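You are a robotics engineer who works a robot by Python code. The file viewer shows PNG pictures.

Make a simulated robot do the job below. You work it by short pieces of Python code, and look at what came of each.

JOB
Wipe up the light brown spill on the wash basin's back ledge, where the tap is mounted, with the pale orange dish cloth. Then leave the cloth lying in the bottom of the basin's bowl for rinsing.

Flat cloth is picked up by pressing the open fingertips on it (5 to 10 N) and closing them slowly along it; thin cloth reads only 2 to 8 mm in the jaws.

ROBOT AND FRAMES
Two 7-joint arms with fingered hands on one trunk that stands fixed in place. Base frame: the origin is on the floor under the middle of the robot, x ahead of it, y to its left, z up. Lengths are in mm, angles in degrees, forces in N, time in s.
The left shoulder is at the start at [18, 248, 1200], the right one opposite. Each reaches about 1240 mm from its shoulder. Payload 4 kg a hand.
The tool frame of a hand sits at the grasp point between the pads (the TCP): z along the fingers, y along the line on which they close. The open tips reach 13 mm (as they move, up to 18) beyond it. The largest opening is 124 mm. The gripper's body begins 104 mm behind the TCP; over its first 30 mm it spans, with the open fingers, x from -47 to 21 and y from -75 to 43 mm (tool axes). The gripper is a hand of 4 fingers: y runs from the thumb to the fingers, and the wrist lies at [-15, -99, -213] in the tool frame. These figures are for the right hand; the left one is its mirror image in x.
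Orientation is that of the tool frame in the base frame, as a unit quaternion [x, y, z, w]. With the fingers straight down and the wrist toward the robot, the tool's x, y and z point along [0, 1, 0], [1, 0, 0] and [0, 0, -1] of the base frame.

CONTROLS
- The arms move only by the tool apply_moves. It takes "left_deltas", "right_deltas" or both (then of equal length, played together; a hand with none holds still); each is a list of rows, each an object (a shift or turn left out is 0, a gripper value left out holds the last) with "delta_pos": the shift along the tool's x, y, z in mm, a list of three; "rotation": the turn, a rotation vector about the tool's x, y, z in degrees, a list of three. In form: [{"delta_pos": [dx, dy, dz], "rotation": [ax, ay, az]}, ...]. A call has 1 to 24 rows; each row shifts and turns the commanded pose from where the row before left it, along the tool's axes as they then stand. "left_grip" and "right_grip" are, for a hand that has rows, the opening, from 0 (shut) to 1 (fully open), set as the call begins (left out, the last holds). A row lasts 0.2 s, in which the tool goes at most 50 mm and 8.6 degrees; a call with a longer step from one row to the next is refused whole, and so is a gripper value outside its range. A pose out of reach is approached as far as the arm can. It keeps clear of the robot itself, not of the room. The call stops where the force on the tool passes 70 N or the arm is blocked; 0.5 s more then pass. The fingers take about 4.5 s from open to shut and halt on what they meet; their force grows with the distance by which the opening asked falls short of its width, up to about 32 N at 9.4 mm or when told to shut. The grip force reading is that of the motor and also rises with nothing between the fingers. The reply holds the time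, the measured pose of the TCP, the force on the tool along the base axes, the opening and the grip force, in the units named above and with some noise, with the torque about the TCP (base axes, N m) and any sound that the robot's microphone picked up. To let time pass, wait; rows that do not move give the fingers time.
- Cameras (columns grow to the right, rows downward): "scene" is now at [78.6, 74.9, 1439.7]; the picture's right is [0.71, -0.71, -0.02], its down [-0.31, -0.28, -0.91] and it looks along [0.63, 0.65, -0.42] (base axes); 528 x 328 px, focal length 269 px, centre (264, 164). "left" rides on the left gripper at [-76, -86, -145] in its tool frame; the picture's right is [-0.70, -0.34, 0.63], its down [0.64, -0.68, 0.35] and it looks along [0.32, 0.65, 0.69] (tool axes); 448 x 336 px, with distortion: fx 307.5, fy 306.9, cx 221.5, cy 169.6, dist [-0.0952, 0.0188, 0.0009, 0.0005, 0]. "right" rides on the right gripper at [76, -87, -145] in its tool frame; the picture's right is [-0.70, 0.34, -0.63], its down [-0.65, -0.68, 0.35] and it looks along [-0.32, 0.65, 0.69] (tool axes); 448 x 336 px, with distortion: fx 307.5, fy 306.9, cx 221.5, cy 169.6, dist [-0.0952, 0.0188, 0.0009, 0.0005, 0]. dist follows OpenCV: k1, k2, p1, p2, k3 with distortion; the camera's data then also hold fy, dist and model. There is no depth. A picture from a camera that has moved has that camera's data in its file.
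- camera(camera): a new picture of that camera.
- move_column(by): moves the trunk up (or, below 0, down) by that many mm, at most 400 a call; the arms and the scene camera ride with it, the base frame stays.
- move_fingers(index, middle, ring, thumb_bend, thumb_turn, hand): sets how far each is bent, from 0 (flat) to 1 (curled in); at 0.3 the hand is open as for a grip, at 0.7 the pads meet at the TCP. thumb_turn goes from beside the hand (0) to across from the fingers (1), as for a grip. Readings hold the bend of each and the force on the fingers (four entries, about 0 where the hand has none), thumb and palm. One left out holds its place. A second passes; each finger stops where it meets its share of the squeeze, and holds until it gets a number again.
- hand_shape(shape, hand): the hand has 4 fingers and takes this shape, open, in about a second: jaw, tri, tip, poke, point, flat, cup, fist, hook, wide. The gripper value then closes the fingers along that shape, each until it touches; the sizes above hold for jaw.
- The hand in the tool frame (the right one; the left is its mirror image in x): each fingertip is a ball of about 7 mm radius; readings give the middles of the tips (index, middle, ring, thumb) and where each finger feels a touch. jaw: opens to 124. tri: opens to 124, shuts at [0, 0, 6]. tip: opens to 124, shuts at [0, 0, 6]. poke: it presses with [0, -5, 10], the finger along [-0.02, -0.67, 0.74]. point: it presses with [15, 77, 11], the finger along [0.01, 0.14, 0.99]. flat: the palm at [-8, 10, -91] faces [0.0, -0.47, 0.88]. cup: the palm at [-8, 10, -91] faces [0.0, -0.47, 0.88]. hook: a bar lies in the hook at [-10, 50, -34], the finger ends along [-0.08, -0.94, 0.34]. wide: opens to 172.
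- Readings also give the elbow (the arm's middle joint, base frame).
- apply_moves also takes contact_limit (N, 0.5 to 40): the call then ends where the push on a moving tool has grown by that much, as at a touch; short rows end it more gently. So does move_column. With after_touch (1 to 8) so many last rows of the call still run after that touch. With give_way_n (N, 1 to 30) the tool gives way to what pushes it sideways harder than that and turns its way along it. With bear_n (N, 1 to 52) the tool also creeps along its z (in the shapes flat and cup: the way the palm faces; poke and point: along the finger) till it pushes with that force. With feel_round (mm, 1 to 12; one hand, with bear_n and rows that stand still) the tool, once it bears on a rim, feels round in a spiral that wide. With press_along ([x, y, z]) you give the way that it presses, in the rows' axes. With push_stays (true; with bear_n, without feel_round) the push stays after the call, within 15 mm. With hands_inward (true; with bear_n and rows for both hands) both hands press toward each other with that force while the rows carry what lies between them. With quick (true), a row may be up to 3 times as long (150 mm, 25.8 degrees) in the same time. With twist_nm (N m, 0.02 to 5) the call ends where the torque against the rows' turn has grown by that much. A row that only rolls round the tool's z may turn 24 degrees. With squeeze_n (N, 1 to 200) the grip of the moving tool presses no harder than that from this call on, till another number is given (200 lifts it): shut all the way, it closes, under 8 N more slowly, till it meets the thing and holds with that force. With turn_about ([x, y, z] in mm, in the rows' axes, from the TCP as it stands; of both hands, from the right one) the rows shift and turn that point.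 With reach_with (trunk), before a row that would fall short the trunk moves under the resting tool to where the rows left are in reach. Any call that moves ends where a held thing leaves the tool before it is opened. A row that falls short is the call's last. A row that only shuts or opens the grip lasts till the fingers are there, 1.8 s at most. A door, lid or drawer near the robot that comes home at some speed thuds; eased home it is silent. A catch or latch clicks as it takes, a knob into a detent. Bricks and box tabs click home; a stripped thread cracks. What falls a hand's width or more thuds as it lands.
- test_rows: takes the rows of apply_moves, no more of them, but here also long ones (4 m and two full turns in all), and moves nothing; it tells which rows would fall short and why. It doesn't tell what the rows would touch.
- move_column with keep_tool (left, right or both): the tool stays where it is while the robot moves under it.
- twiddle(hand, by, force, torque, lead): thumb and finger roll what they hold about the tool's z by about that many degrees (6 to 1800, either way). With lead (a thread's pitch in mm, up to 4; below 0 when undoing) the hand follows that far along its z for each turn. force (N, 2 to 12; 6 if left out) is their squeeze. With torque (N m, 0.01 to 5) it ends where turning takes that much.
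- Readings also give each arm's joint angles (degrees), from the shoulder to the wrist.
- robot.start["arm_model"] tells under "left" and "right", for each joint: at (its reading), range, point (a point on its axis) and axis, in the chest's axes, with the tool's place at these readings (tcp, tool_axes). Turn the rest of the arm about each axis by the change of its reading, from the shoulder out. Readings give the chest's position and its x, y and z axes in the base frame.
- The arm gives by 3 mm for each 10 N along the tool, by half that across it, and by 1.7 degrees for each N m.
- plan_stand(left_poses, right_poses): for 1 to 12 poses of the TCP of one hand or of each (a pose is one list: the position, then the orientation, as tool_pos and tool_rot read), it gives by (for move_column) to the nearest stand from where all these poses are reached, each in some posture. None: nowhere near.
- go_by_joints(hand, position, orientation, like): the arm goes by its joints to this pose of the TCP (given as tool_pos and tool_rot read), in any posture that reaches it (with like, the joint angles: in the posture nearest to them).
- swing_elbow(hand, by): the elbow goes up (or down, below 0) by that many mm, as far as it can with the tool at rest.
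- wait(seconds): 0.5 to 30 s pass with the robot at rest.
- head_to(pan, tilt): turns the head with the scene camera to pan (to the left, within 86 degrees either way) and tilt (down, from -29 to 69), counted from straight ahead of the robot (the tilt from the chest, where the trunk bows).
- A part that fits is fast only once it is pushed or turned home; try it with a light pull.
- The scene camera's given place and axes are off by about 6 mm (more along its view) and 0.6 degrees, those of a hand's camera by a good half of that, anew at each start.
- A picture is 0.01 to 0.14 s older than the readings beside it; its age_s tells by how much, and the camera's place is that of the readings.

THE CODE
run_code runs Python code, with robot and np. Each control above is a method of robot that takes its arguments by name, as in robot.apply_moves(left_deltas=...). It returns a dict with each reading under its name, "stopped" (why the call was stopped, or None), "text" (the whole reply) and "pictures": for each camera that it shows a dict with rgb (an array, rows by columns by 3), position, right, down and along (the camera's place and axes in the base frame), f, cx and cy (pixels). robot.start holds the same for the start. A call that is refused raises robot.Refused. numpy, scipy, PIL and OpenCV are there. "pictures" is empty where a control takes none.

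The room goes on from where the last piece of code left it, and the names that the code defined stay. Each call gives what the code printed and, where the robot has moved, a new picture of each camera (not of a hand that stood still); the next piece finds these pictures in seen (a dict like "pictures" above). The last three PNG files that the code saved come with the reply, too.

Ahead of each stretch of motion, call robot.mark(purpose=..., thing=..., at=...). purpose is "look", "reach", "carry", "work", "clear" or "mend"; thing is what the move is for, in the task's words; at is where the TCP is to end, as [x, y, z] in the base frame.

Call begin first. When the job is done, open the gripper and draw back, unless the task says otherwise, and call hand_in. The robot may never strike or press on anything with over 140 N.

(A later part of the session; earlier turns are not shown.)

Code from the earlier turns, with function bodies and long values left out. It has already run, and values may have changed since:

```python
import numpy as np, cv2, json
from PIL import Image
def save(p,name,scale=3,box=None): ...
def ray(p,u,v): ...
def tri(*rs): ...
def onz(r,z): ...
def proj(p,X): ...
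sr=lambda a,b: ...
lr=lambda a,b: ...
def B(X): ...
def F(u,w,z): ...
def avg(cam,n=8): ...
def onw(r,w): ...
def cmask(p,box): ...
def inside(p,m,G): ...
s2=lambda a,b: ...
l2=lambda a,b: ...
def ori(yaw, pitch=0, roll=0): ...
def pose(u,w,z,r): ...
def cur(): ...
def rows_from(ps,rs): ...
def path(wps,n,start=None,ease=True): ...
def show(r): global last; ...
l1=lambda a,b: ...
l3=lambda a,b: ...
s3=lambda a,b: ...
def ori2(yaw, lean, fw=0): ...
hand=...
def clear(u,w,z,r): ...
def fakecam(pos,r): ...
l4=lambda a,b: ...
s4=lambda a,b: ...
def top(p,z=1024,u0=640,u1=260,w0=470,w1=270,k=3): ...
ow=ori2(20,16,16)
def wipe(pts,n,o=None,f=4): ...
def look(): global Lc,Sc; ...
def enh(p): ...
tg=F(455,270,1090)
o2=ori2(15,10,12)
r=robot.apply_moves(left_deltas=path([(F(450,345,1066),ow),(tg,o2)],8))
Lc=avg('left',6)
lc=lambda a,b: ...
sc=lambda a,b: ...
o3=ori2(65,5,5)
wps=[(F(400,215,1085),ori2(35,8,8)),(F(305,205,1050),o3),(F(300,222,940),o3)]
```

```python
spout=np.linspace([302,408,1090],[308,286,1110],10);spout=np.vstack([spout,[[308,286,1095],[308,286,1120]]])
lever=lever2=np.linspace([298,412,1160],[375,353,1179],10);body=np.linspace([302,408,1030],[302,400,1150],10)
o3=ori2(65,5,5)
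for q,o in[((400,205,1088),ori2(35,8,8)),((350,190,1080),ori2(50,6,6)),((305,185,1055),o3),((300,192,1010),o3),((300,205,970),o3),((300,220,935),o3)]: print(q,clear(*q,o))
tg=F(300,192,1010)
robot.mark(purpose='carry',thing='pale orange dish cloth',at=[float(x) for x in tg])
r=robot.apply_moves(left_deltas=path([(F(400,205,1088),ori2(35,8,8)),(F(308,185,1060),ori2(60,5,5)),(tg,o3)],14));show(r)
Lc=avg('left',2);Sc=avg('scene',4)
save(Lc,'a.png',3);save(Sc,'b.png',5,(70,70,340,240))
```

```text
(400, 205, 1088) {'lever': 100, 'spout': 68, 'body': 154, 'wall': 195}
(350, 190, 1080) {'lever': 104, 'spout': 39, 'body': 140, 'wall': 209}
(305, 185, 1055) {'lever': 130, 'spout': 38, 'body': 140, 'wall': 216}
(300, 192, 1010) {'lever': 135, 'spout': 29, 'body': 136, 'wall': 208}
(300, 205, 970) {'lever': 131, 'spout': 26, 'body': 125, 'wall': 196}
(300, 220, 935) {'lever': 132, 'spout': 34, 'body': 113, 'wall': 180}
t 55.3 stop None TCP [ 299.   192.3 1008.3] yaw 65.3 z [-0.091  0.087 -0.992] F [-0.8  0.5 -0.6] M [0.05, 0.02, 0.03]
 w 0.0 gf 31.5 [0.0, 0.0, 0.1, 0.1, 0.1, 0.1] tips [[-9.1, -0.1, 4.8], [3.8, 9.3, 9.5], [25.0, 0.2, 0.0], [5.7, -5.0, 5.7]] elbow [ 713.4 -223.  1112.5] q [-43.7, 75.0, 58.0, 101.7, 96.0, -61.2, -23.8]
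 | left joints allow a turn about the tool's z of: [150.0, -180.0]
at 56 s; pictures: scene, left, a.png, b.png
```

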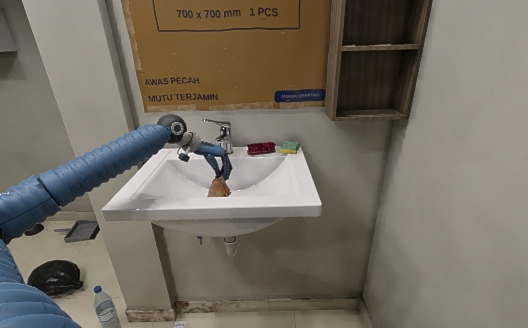

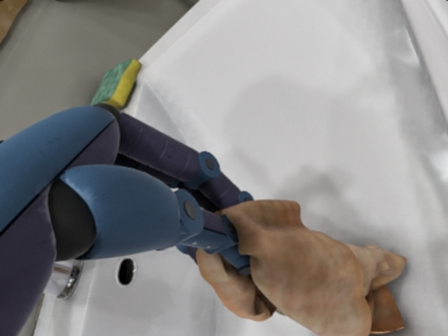

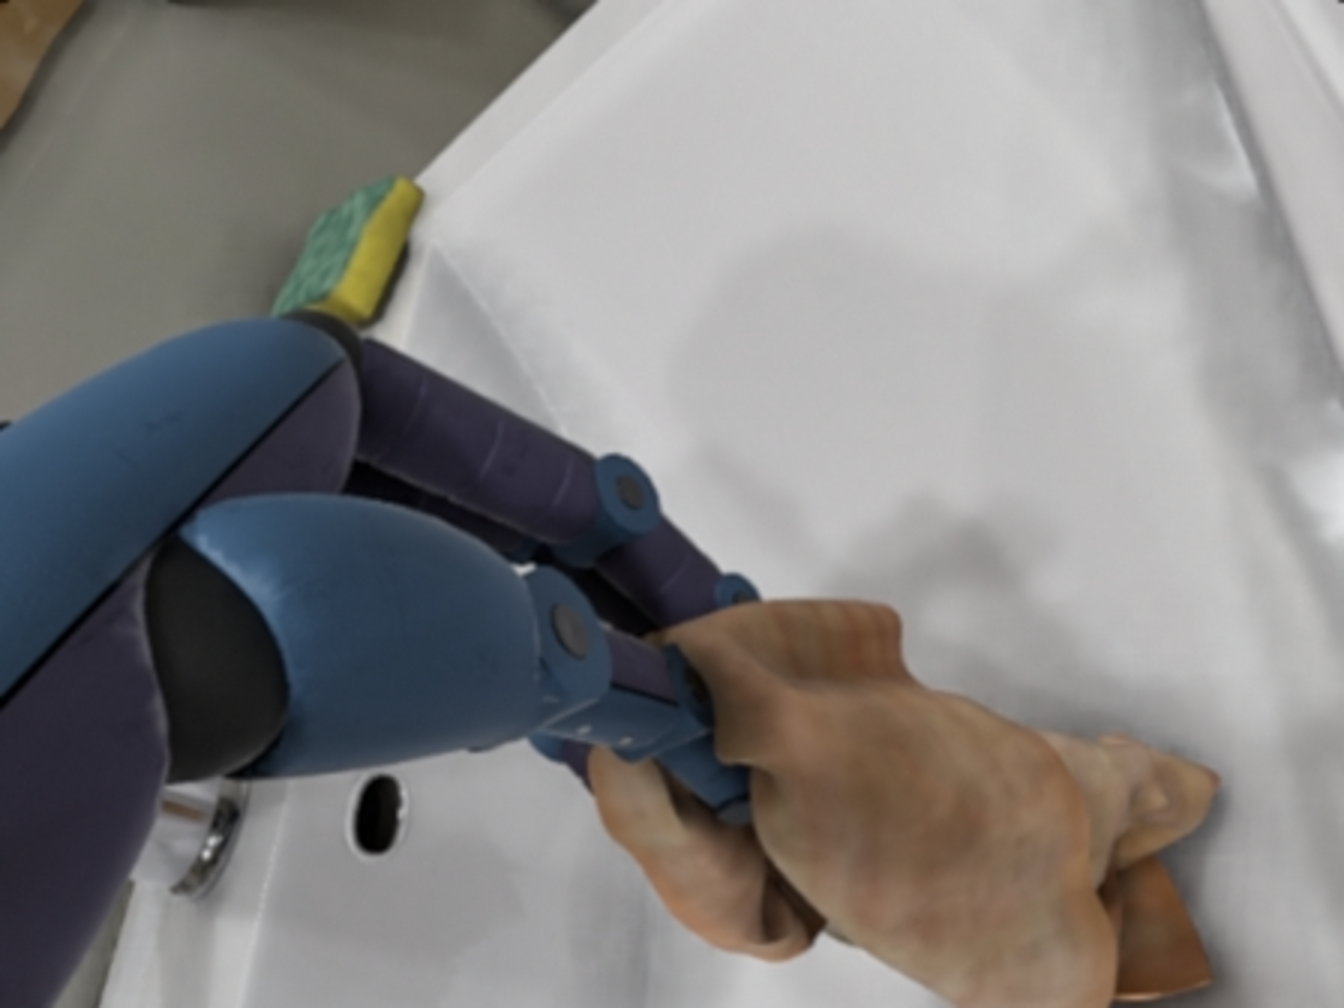

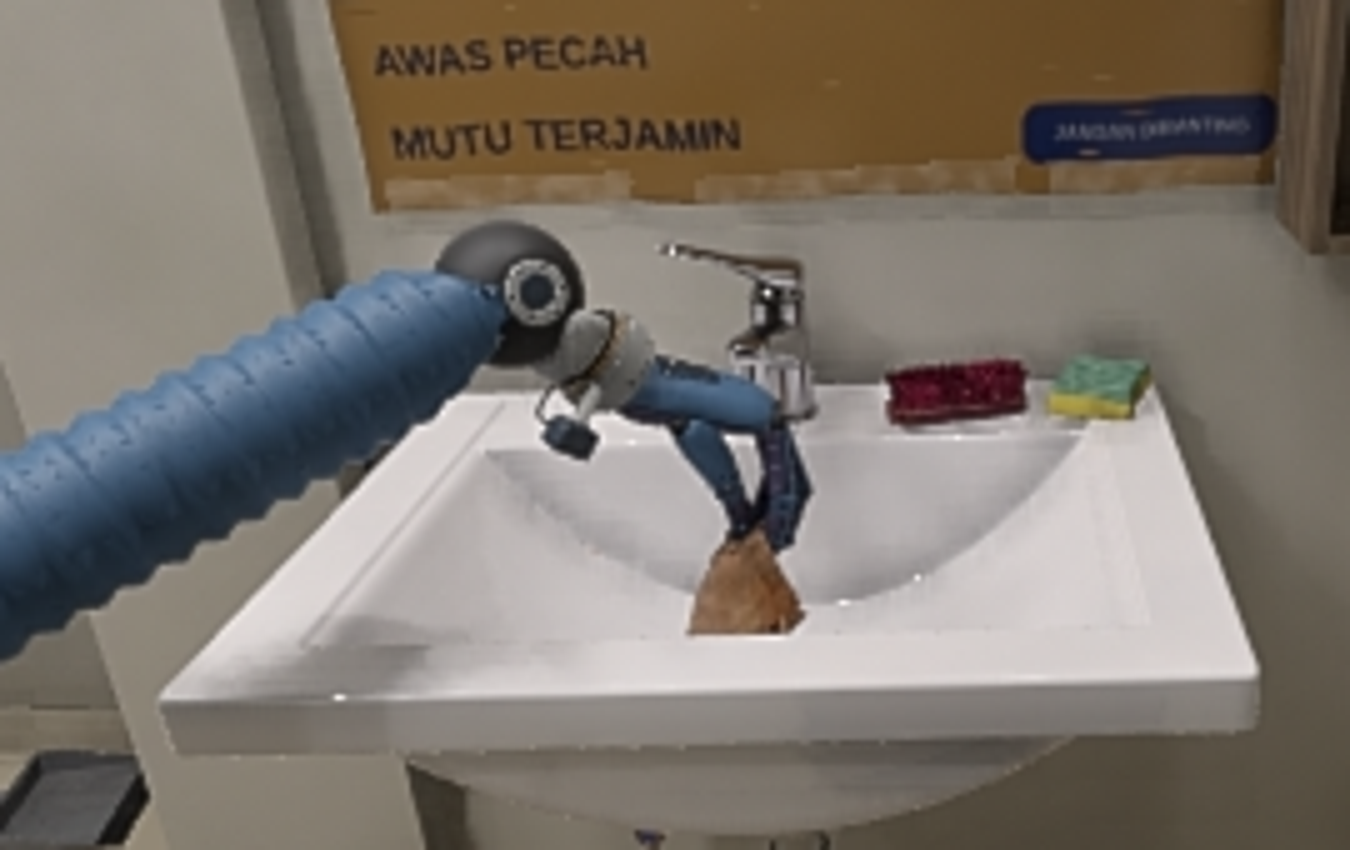

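```python
o4=ori2(68,2,3);tg=F(298,220,932)
print(clear(298,220,932,o4),clear(299,203,970,ori2(66,4,4)))
robot.mark(purpose='carry',thing='pale orange dish cloth',at=[float(x) for x in tg])
r=robot.apply_moves(left_deltas=path([(F(299,202,970),ori2(66,4,4)),(tg,o4)],8,ease=False),contact_limit=6);show(r)
if r['left_tool_pos'][2]<955:
    robot.mark(purpose='clear',thing='pale orange dish cloth',at=[float(x) for x in r['left_tool_pos']])
    r=robot.apply_moves(left_deltas=[{}]*3,left_grip=0.7);show(r)
Lc=avg('left',2);Sc=avg('scene',2)
save(Lc,'a.png',3);save(Sc,'b.png',5,(70,70,340,240))
```

```text
{'lever': 119, 'spout': 32, 'body': 111, 'wall': 178} {'lever': 129, 'spout': 28, 'body': 126, 'wall': 196}
t 60.2 stop None TCP [300.3 219.1 932.6] yaw 67.6 z [-0.031  0.053 -0.998] F [-0.8 -1.3 -0.8] M [-0.01, -0.01, 0.03]
 w 0.0 gf 32.1 [0.0, 0.0, 0.1, 0.1, 0.1, 0.1] tips [[-9.1, -0.1, 4.8], [3.8, 9.3, 9.5], [25.0, 0.2, 0.0], [5.7, -5.0, 5.7]] elbow [ 698.5 -197.4 1131.7] q [-43.9, 78.9, 48.3, 95.4, 99.5, -55.9, -30.7]
 | left joints allow a turn about the tool's z of: [150.0, -190.0]
t 61.8 stop None TCP [300.1 219.  933.1] yaw 67.9 z [-0.032  0.048 -0.998] F [ 0.9 -0.1 -0.4] M [0.01, 0.04, 0.0]
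 w 87.2 gf 0.1 [0.0, 0.0, 0.1, 0.0, 0.1, 0.0] tips [[-8.2, 50.2, 5.0], [8.9, 49.8, 5.0], [25.1, 51.1, 0.0], [0.2, -52.0, 4.0]] elbow [ 697.5 -200.5 1130.1] q [-43.8, 79.0, 48.2, 95.3, 99.8, -56.0, -31.1]
 | left_mean force: [0.03, 0.18, 0.03]
 | left joints allow a turn about the tool's z of: [150.0, -190.0]
at 62 s; pictures: scene, left, a.png, b.png
```

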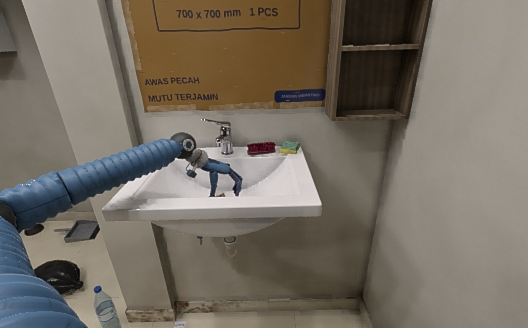

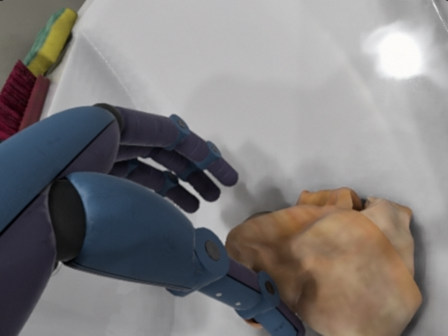

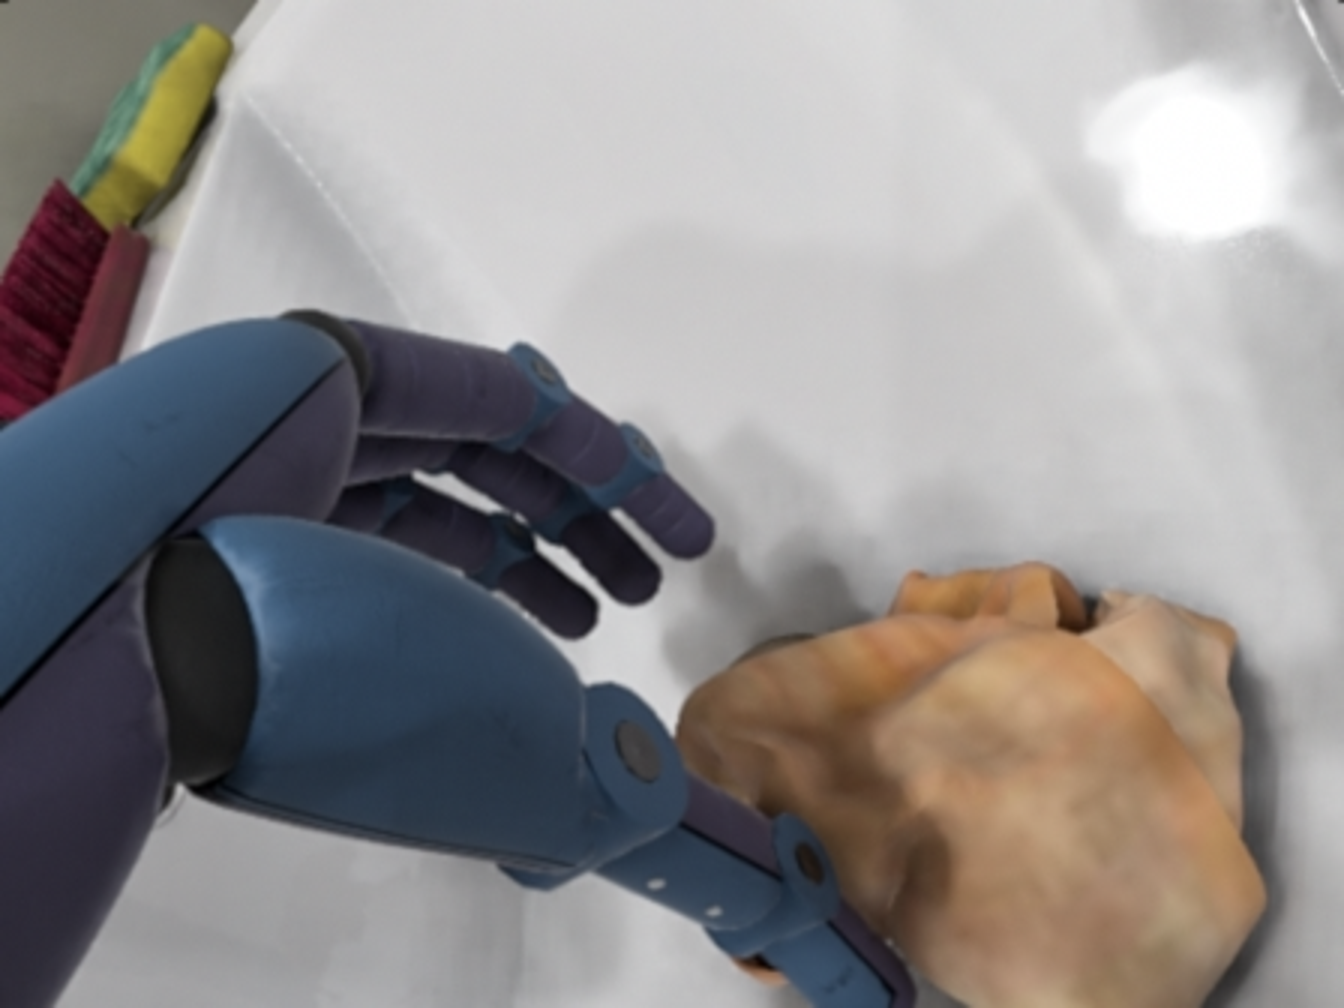

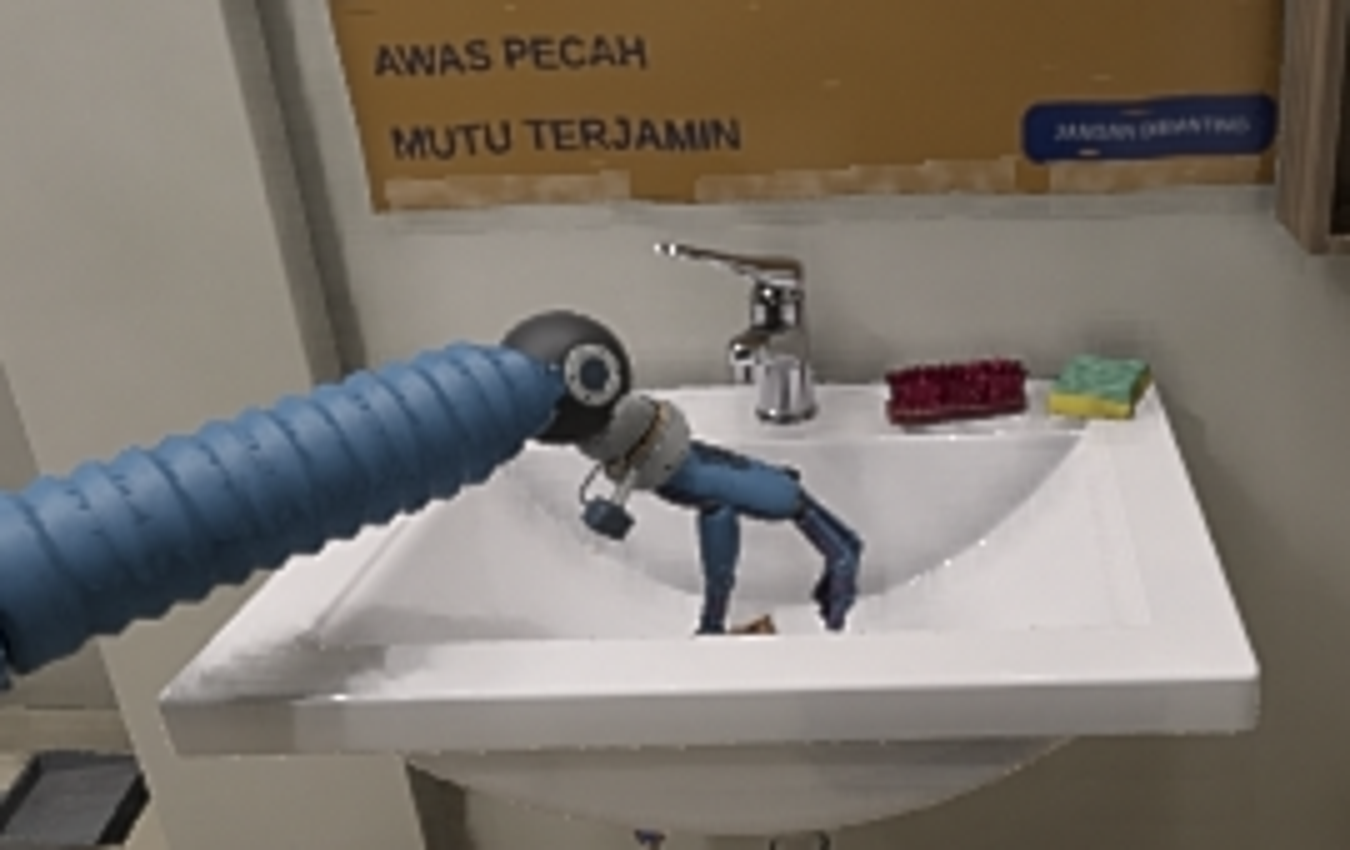

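```python
hand=hand[:8]+[((-10,65,-45),11),((32,65,-45),11),((-5,-40,-70),20),((0,-55,3),9),((25,55,0),9)]
pts=[F(300,210,900),F(410,360,1024),F(500,360,1024),F(500,425,1024),F(410,425,1024)]
for q,y in[((440,150,1250),30),((480,150,1250),30),((400,80,1220),10),((400,80,1220),0),((480,200,1280),20),((420,120,1250),0),((350,60,1250),45)]:
    print(q,y,proj(fakecam(F(*q),ori2(y,0,0)),pts).round().tolist())
for q in[(300,203,975),(305,172,1030),(325,130,1110)]: print(clear(*q,o4))
```

```text
(440, 150, 1250) 30 [[382.0, 182.0], [241.0, 192.0], [217.0, 243.0], [193.0, 226.0], [216.0, 180.0]]
(480, 150, 1250) 30 [[392.0, 159.0], [252.0, 169.0], [228.0, 220.0], [203.0, 206.0], [226.0, 159.0]]
(400, 80, 1220) 10 [[360.0, 171.0], [222.0, 145.0], [189.0, 185.0], [176.0, 164.0], [206.0, 127.0]]
(400, 80, 1220) 0 [[379.0, 168.0], [241.0, 123.0], [204.0, 159.0], [193.0, 136.0], [227.0, 102.0]]
(480, 200, 1280) 20 [[450.0, 181.0], [300.0, 171.0], [268.0, 220.0], [243.0, 200.0], [272.0, 155.0]]
(420, 120, 1250) 0 [[412.0, 185.0], [271.0, 137.0], [231.0, 173.0], [218.0, 149.0], [254.0, 114.0]]
(350, 60, 1250) 45 [[298.0, 232.0], [174.0, 266.0], [160.0, 318.0], [139.0, 305.0], [153.0, 257.0]]
{'lever': 122, 'spout': 26, 'body': 124, 'wall': 184}
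{'lever': 144, 'spout': 52, 'body': 149, 'wall': 216}
{'lever': 177, 'spout': 87, 'body': 183, 'wall': 258}
at 62 s; pictures: none, as the robot has not moved
```

```python
tg=F(445,140,1260);o5=ori2(5,0,0)
rows=path([(F(300,202,978),o4),(F(308,168,1035),o4),(F(360,135,1140),ori2(45,0,0)),(tg,o5)],20)
print(robot.test_rows(left_deltas=rows)['text'])
robot.mark(purpose='clear',thing='pale orange dish cloth',at=[float(x) for x in tg])
r=robot.apply_moves(left_deltas=rows);show(r)
Lc=avg('left',6);Sc=avg('scene',4)
save(Lc,'a.png',3);save(Sc,'b.png',5,(85,90,345,270));Image.fromarray(enh(Lc)).save('t0.png')
```

```text
every row is in reach
left fingertips at the last pose, as now bent (base frame): [[445.0, 852.0, 1255.0], [434.0, 865.0, 1255.0], [424.0, 878.0, 1260.0], [362.0, 792.0, 1255.0]]
t 66.2 stop None TCP [ 443.9  140.9 1258.9] yaw 4.9 z [-0.004  0.001 -1.   ] F [-0.2  0.1 -0.3] M [0.02, -0.02, 0.01]
 w 87.2 gf 0.1 [0.0, 0.1, 0.0, 0.0, 0.1, 0.1] tips [[-8.2, 50.2, 5.0], [8.9, 49.8, 5.0], [25.1, 51.1, 0.0], [0.2, -52.0, 4.0]] elbow [ 708.4 -206.6 1140.3] q [-39.4, 77.9, 86.0, 106.1, 66.2, -104.8, 32.2]
 | left joints allow a turn about the tool's z of: [100.0, -30.0]
at 66 s; pictures: scene, left, a.png, b.png, t0.png
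```

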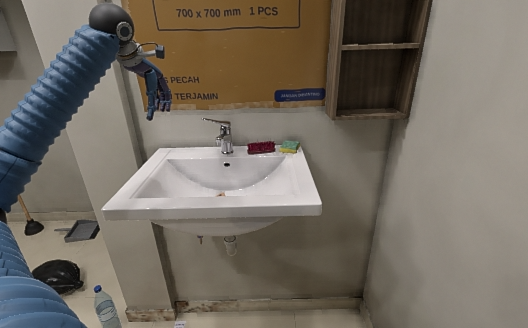

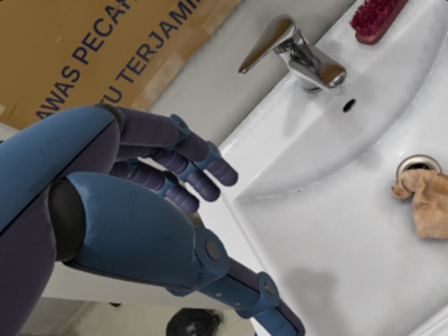

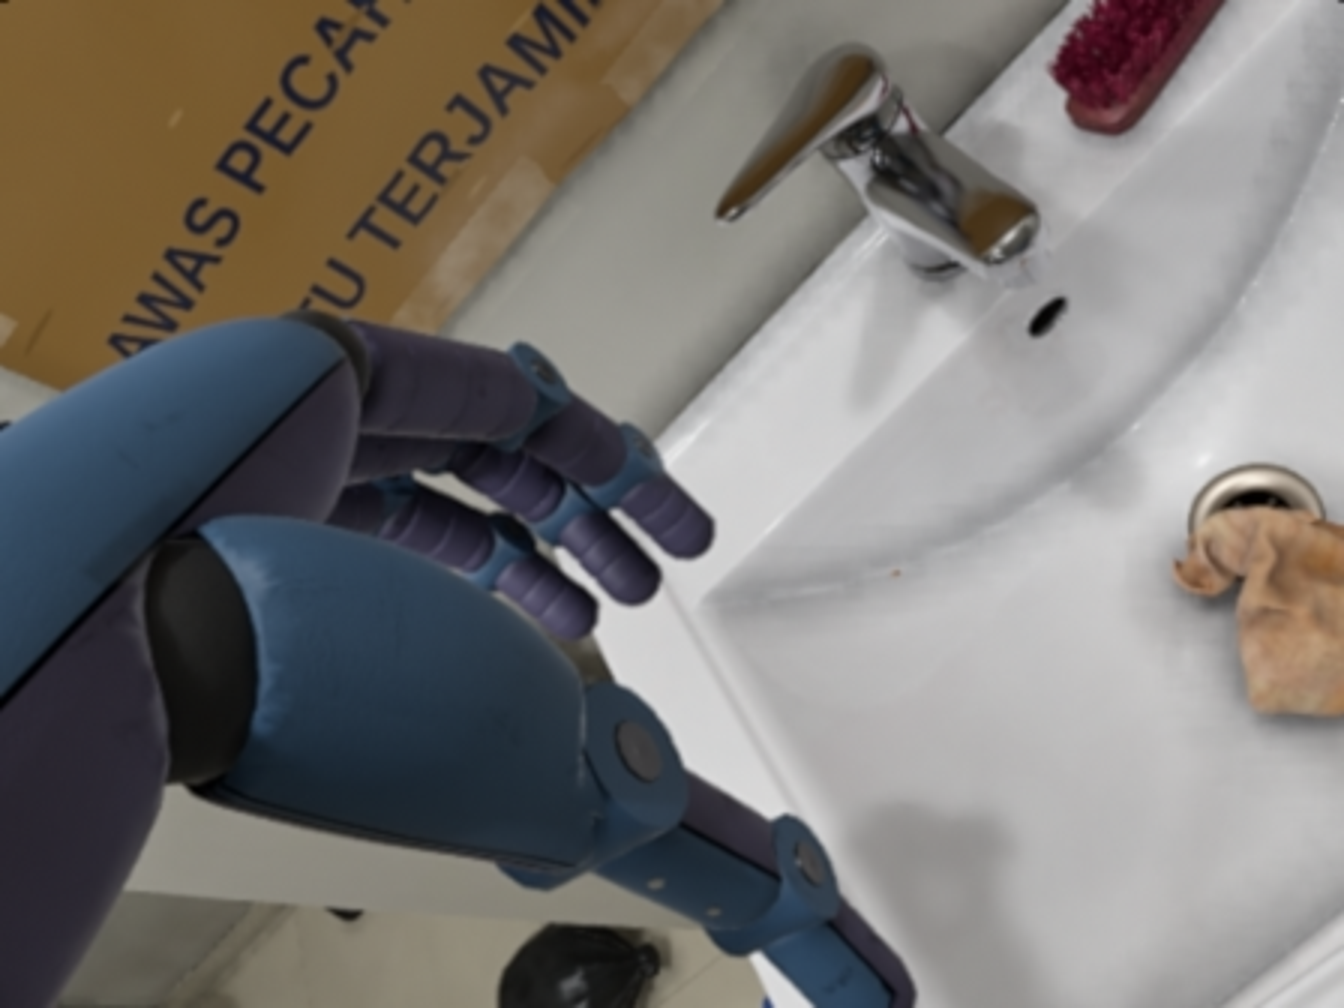

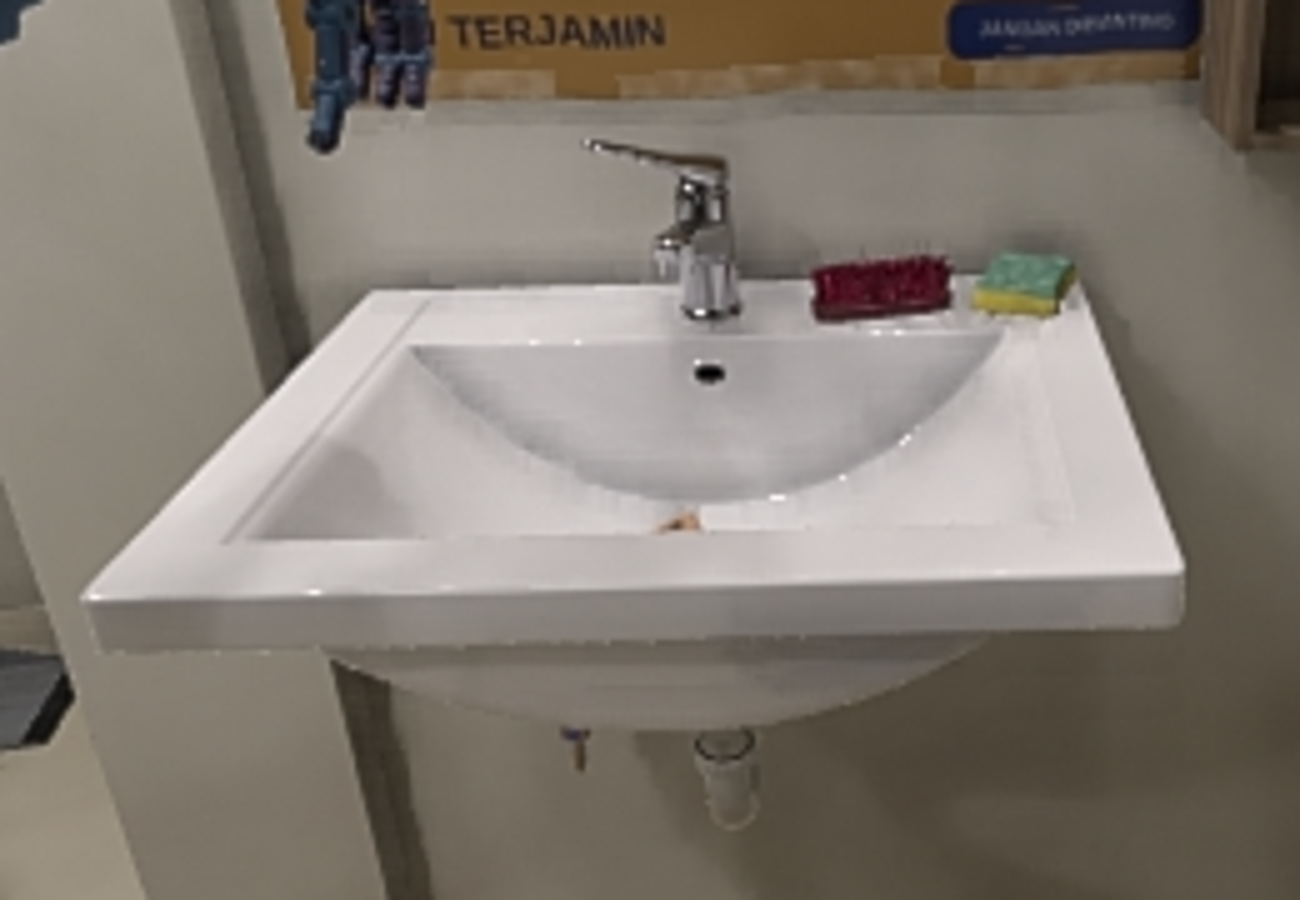

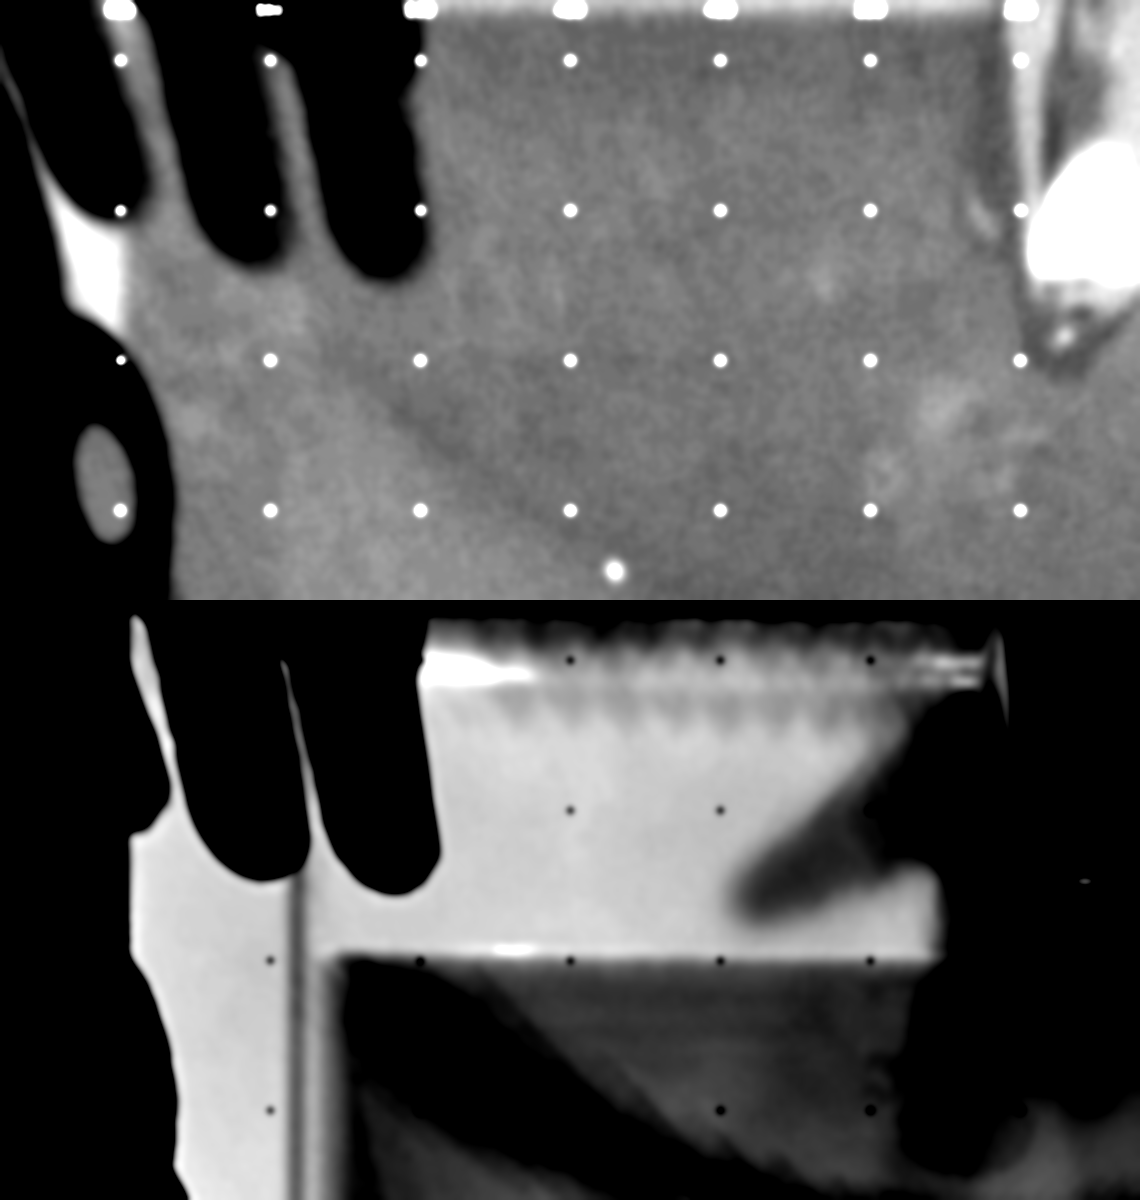

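Request:
hand_in()

```text
Handed in.
```

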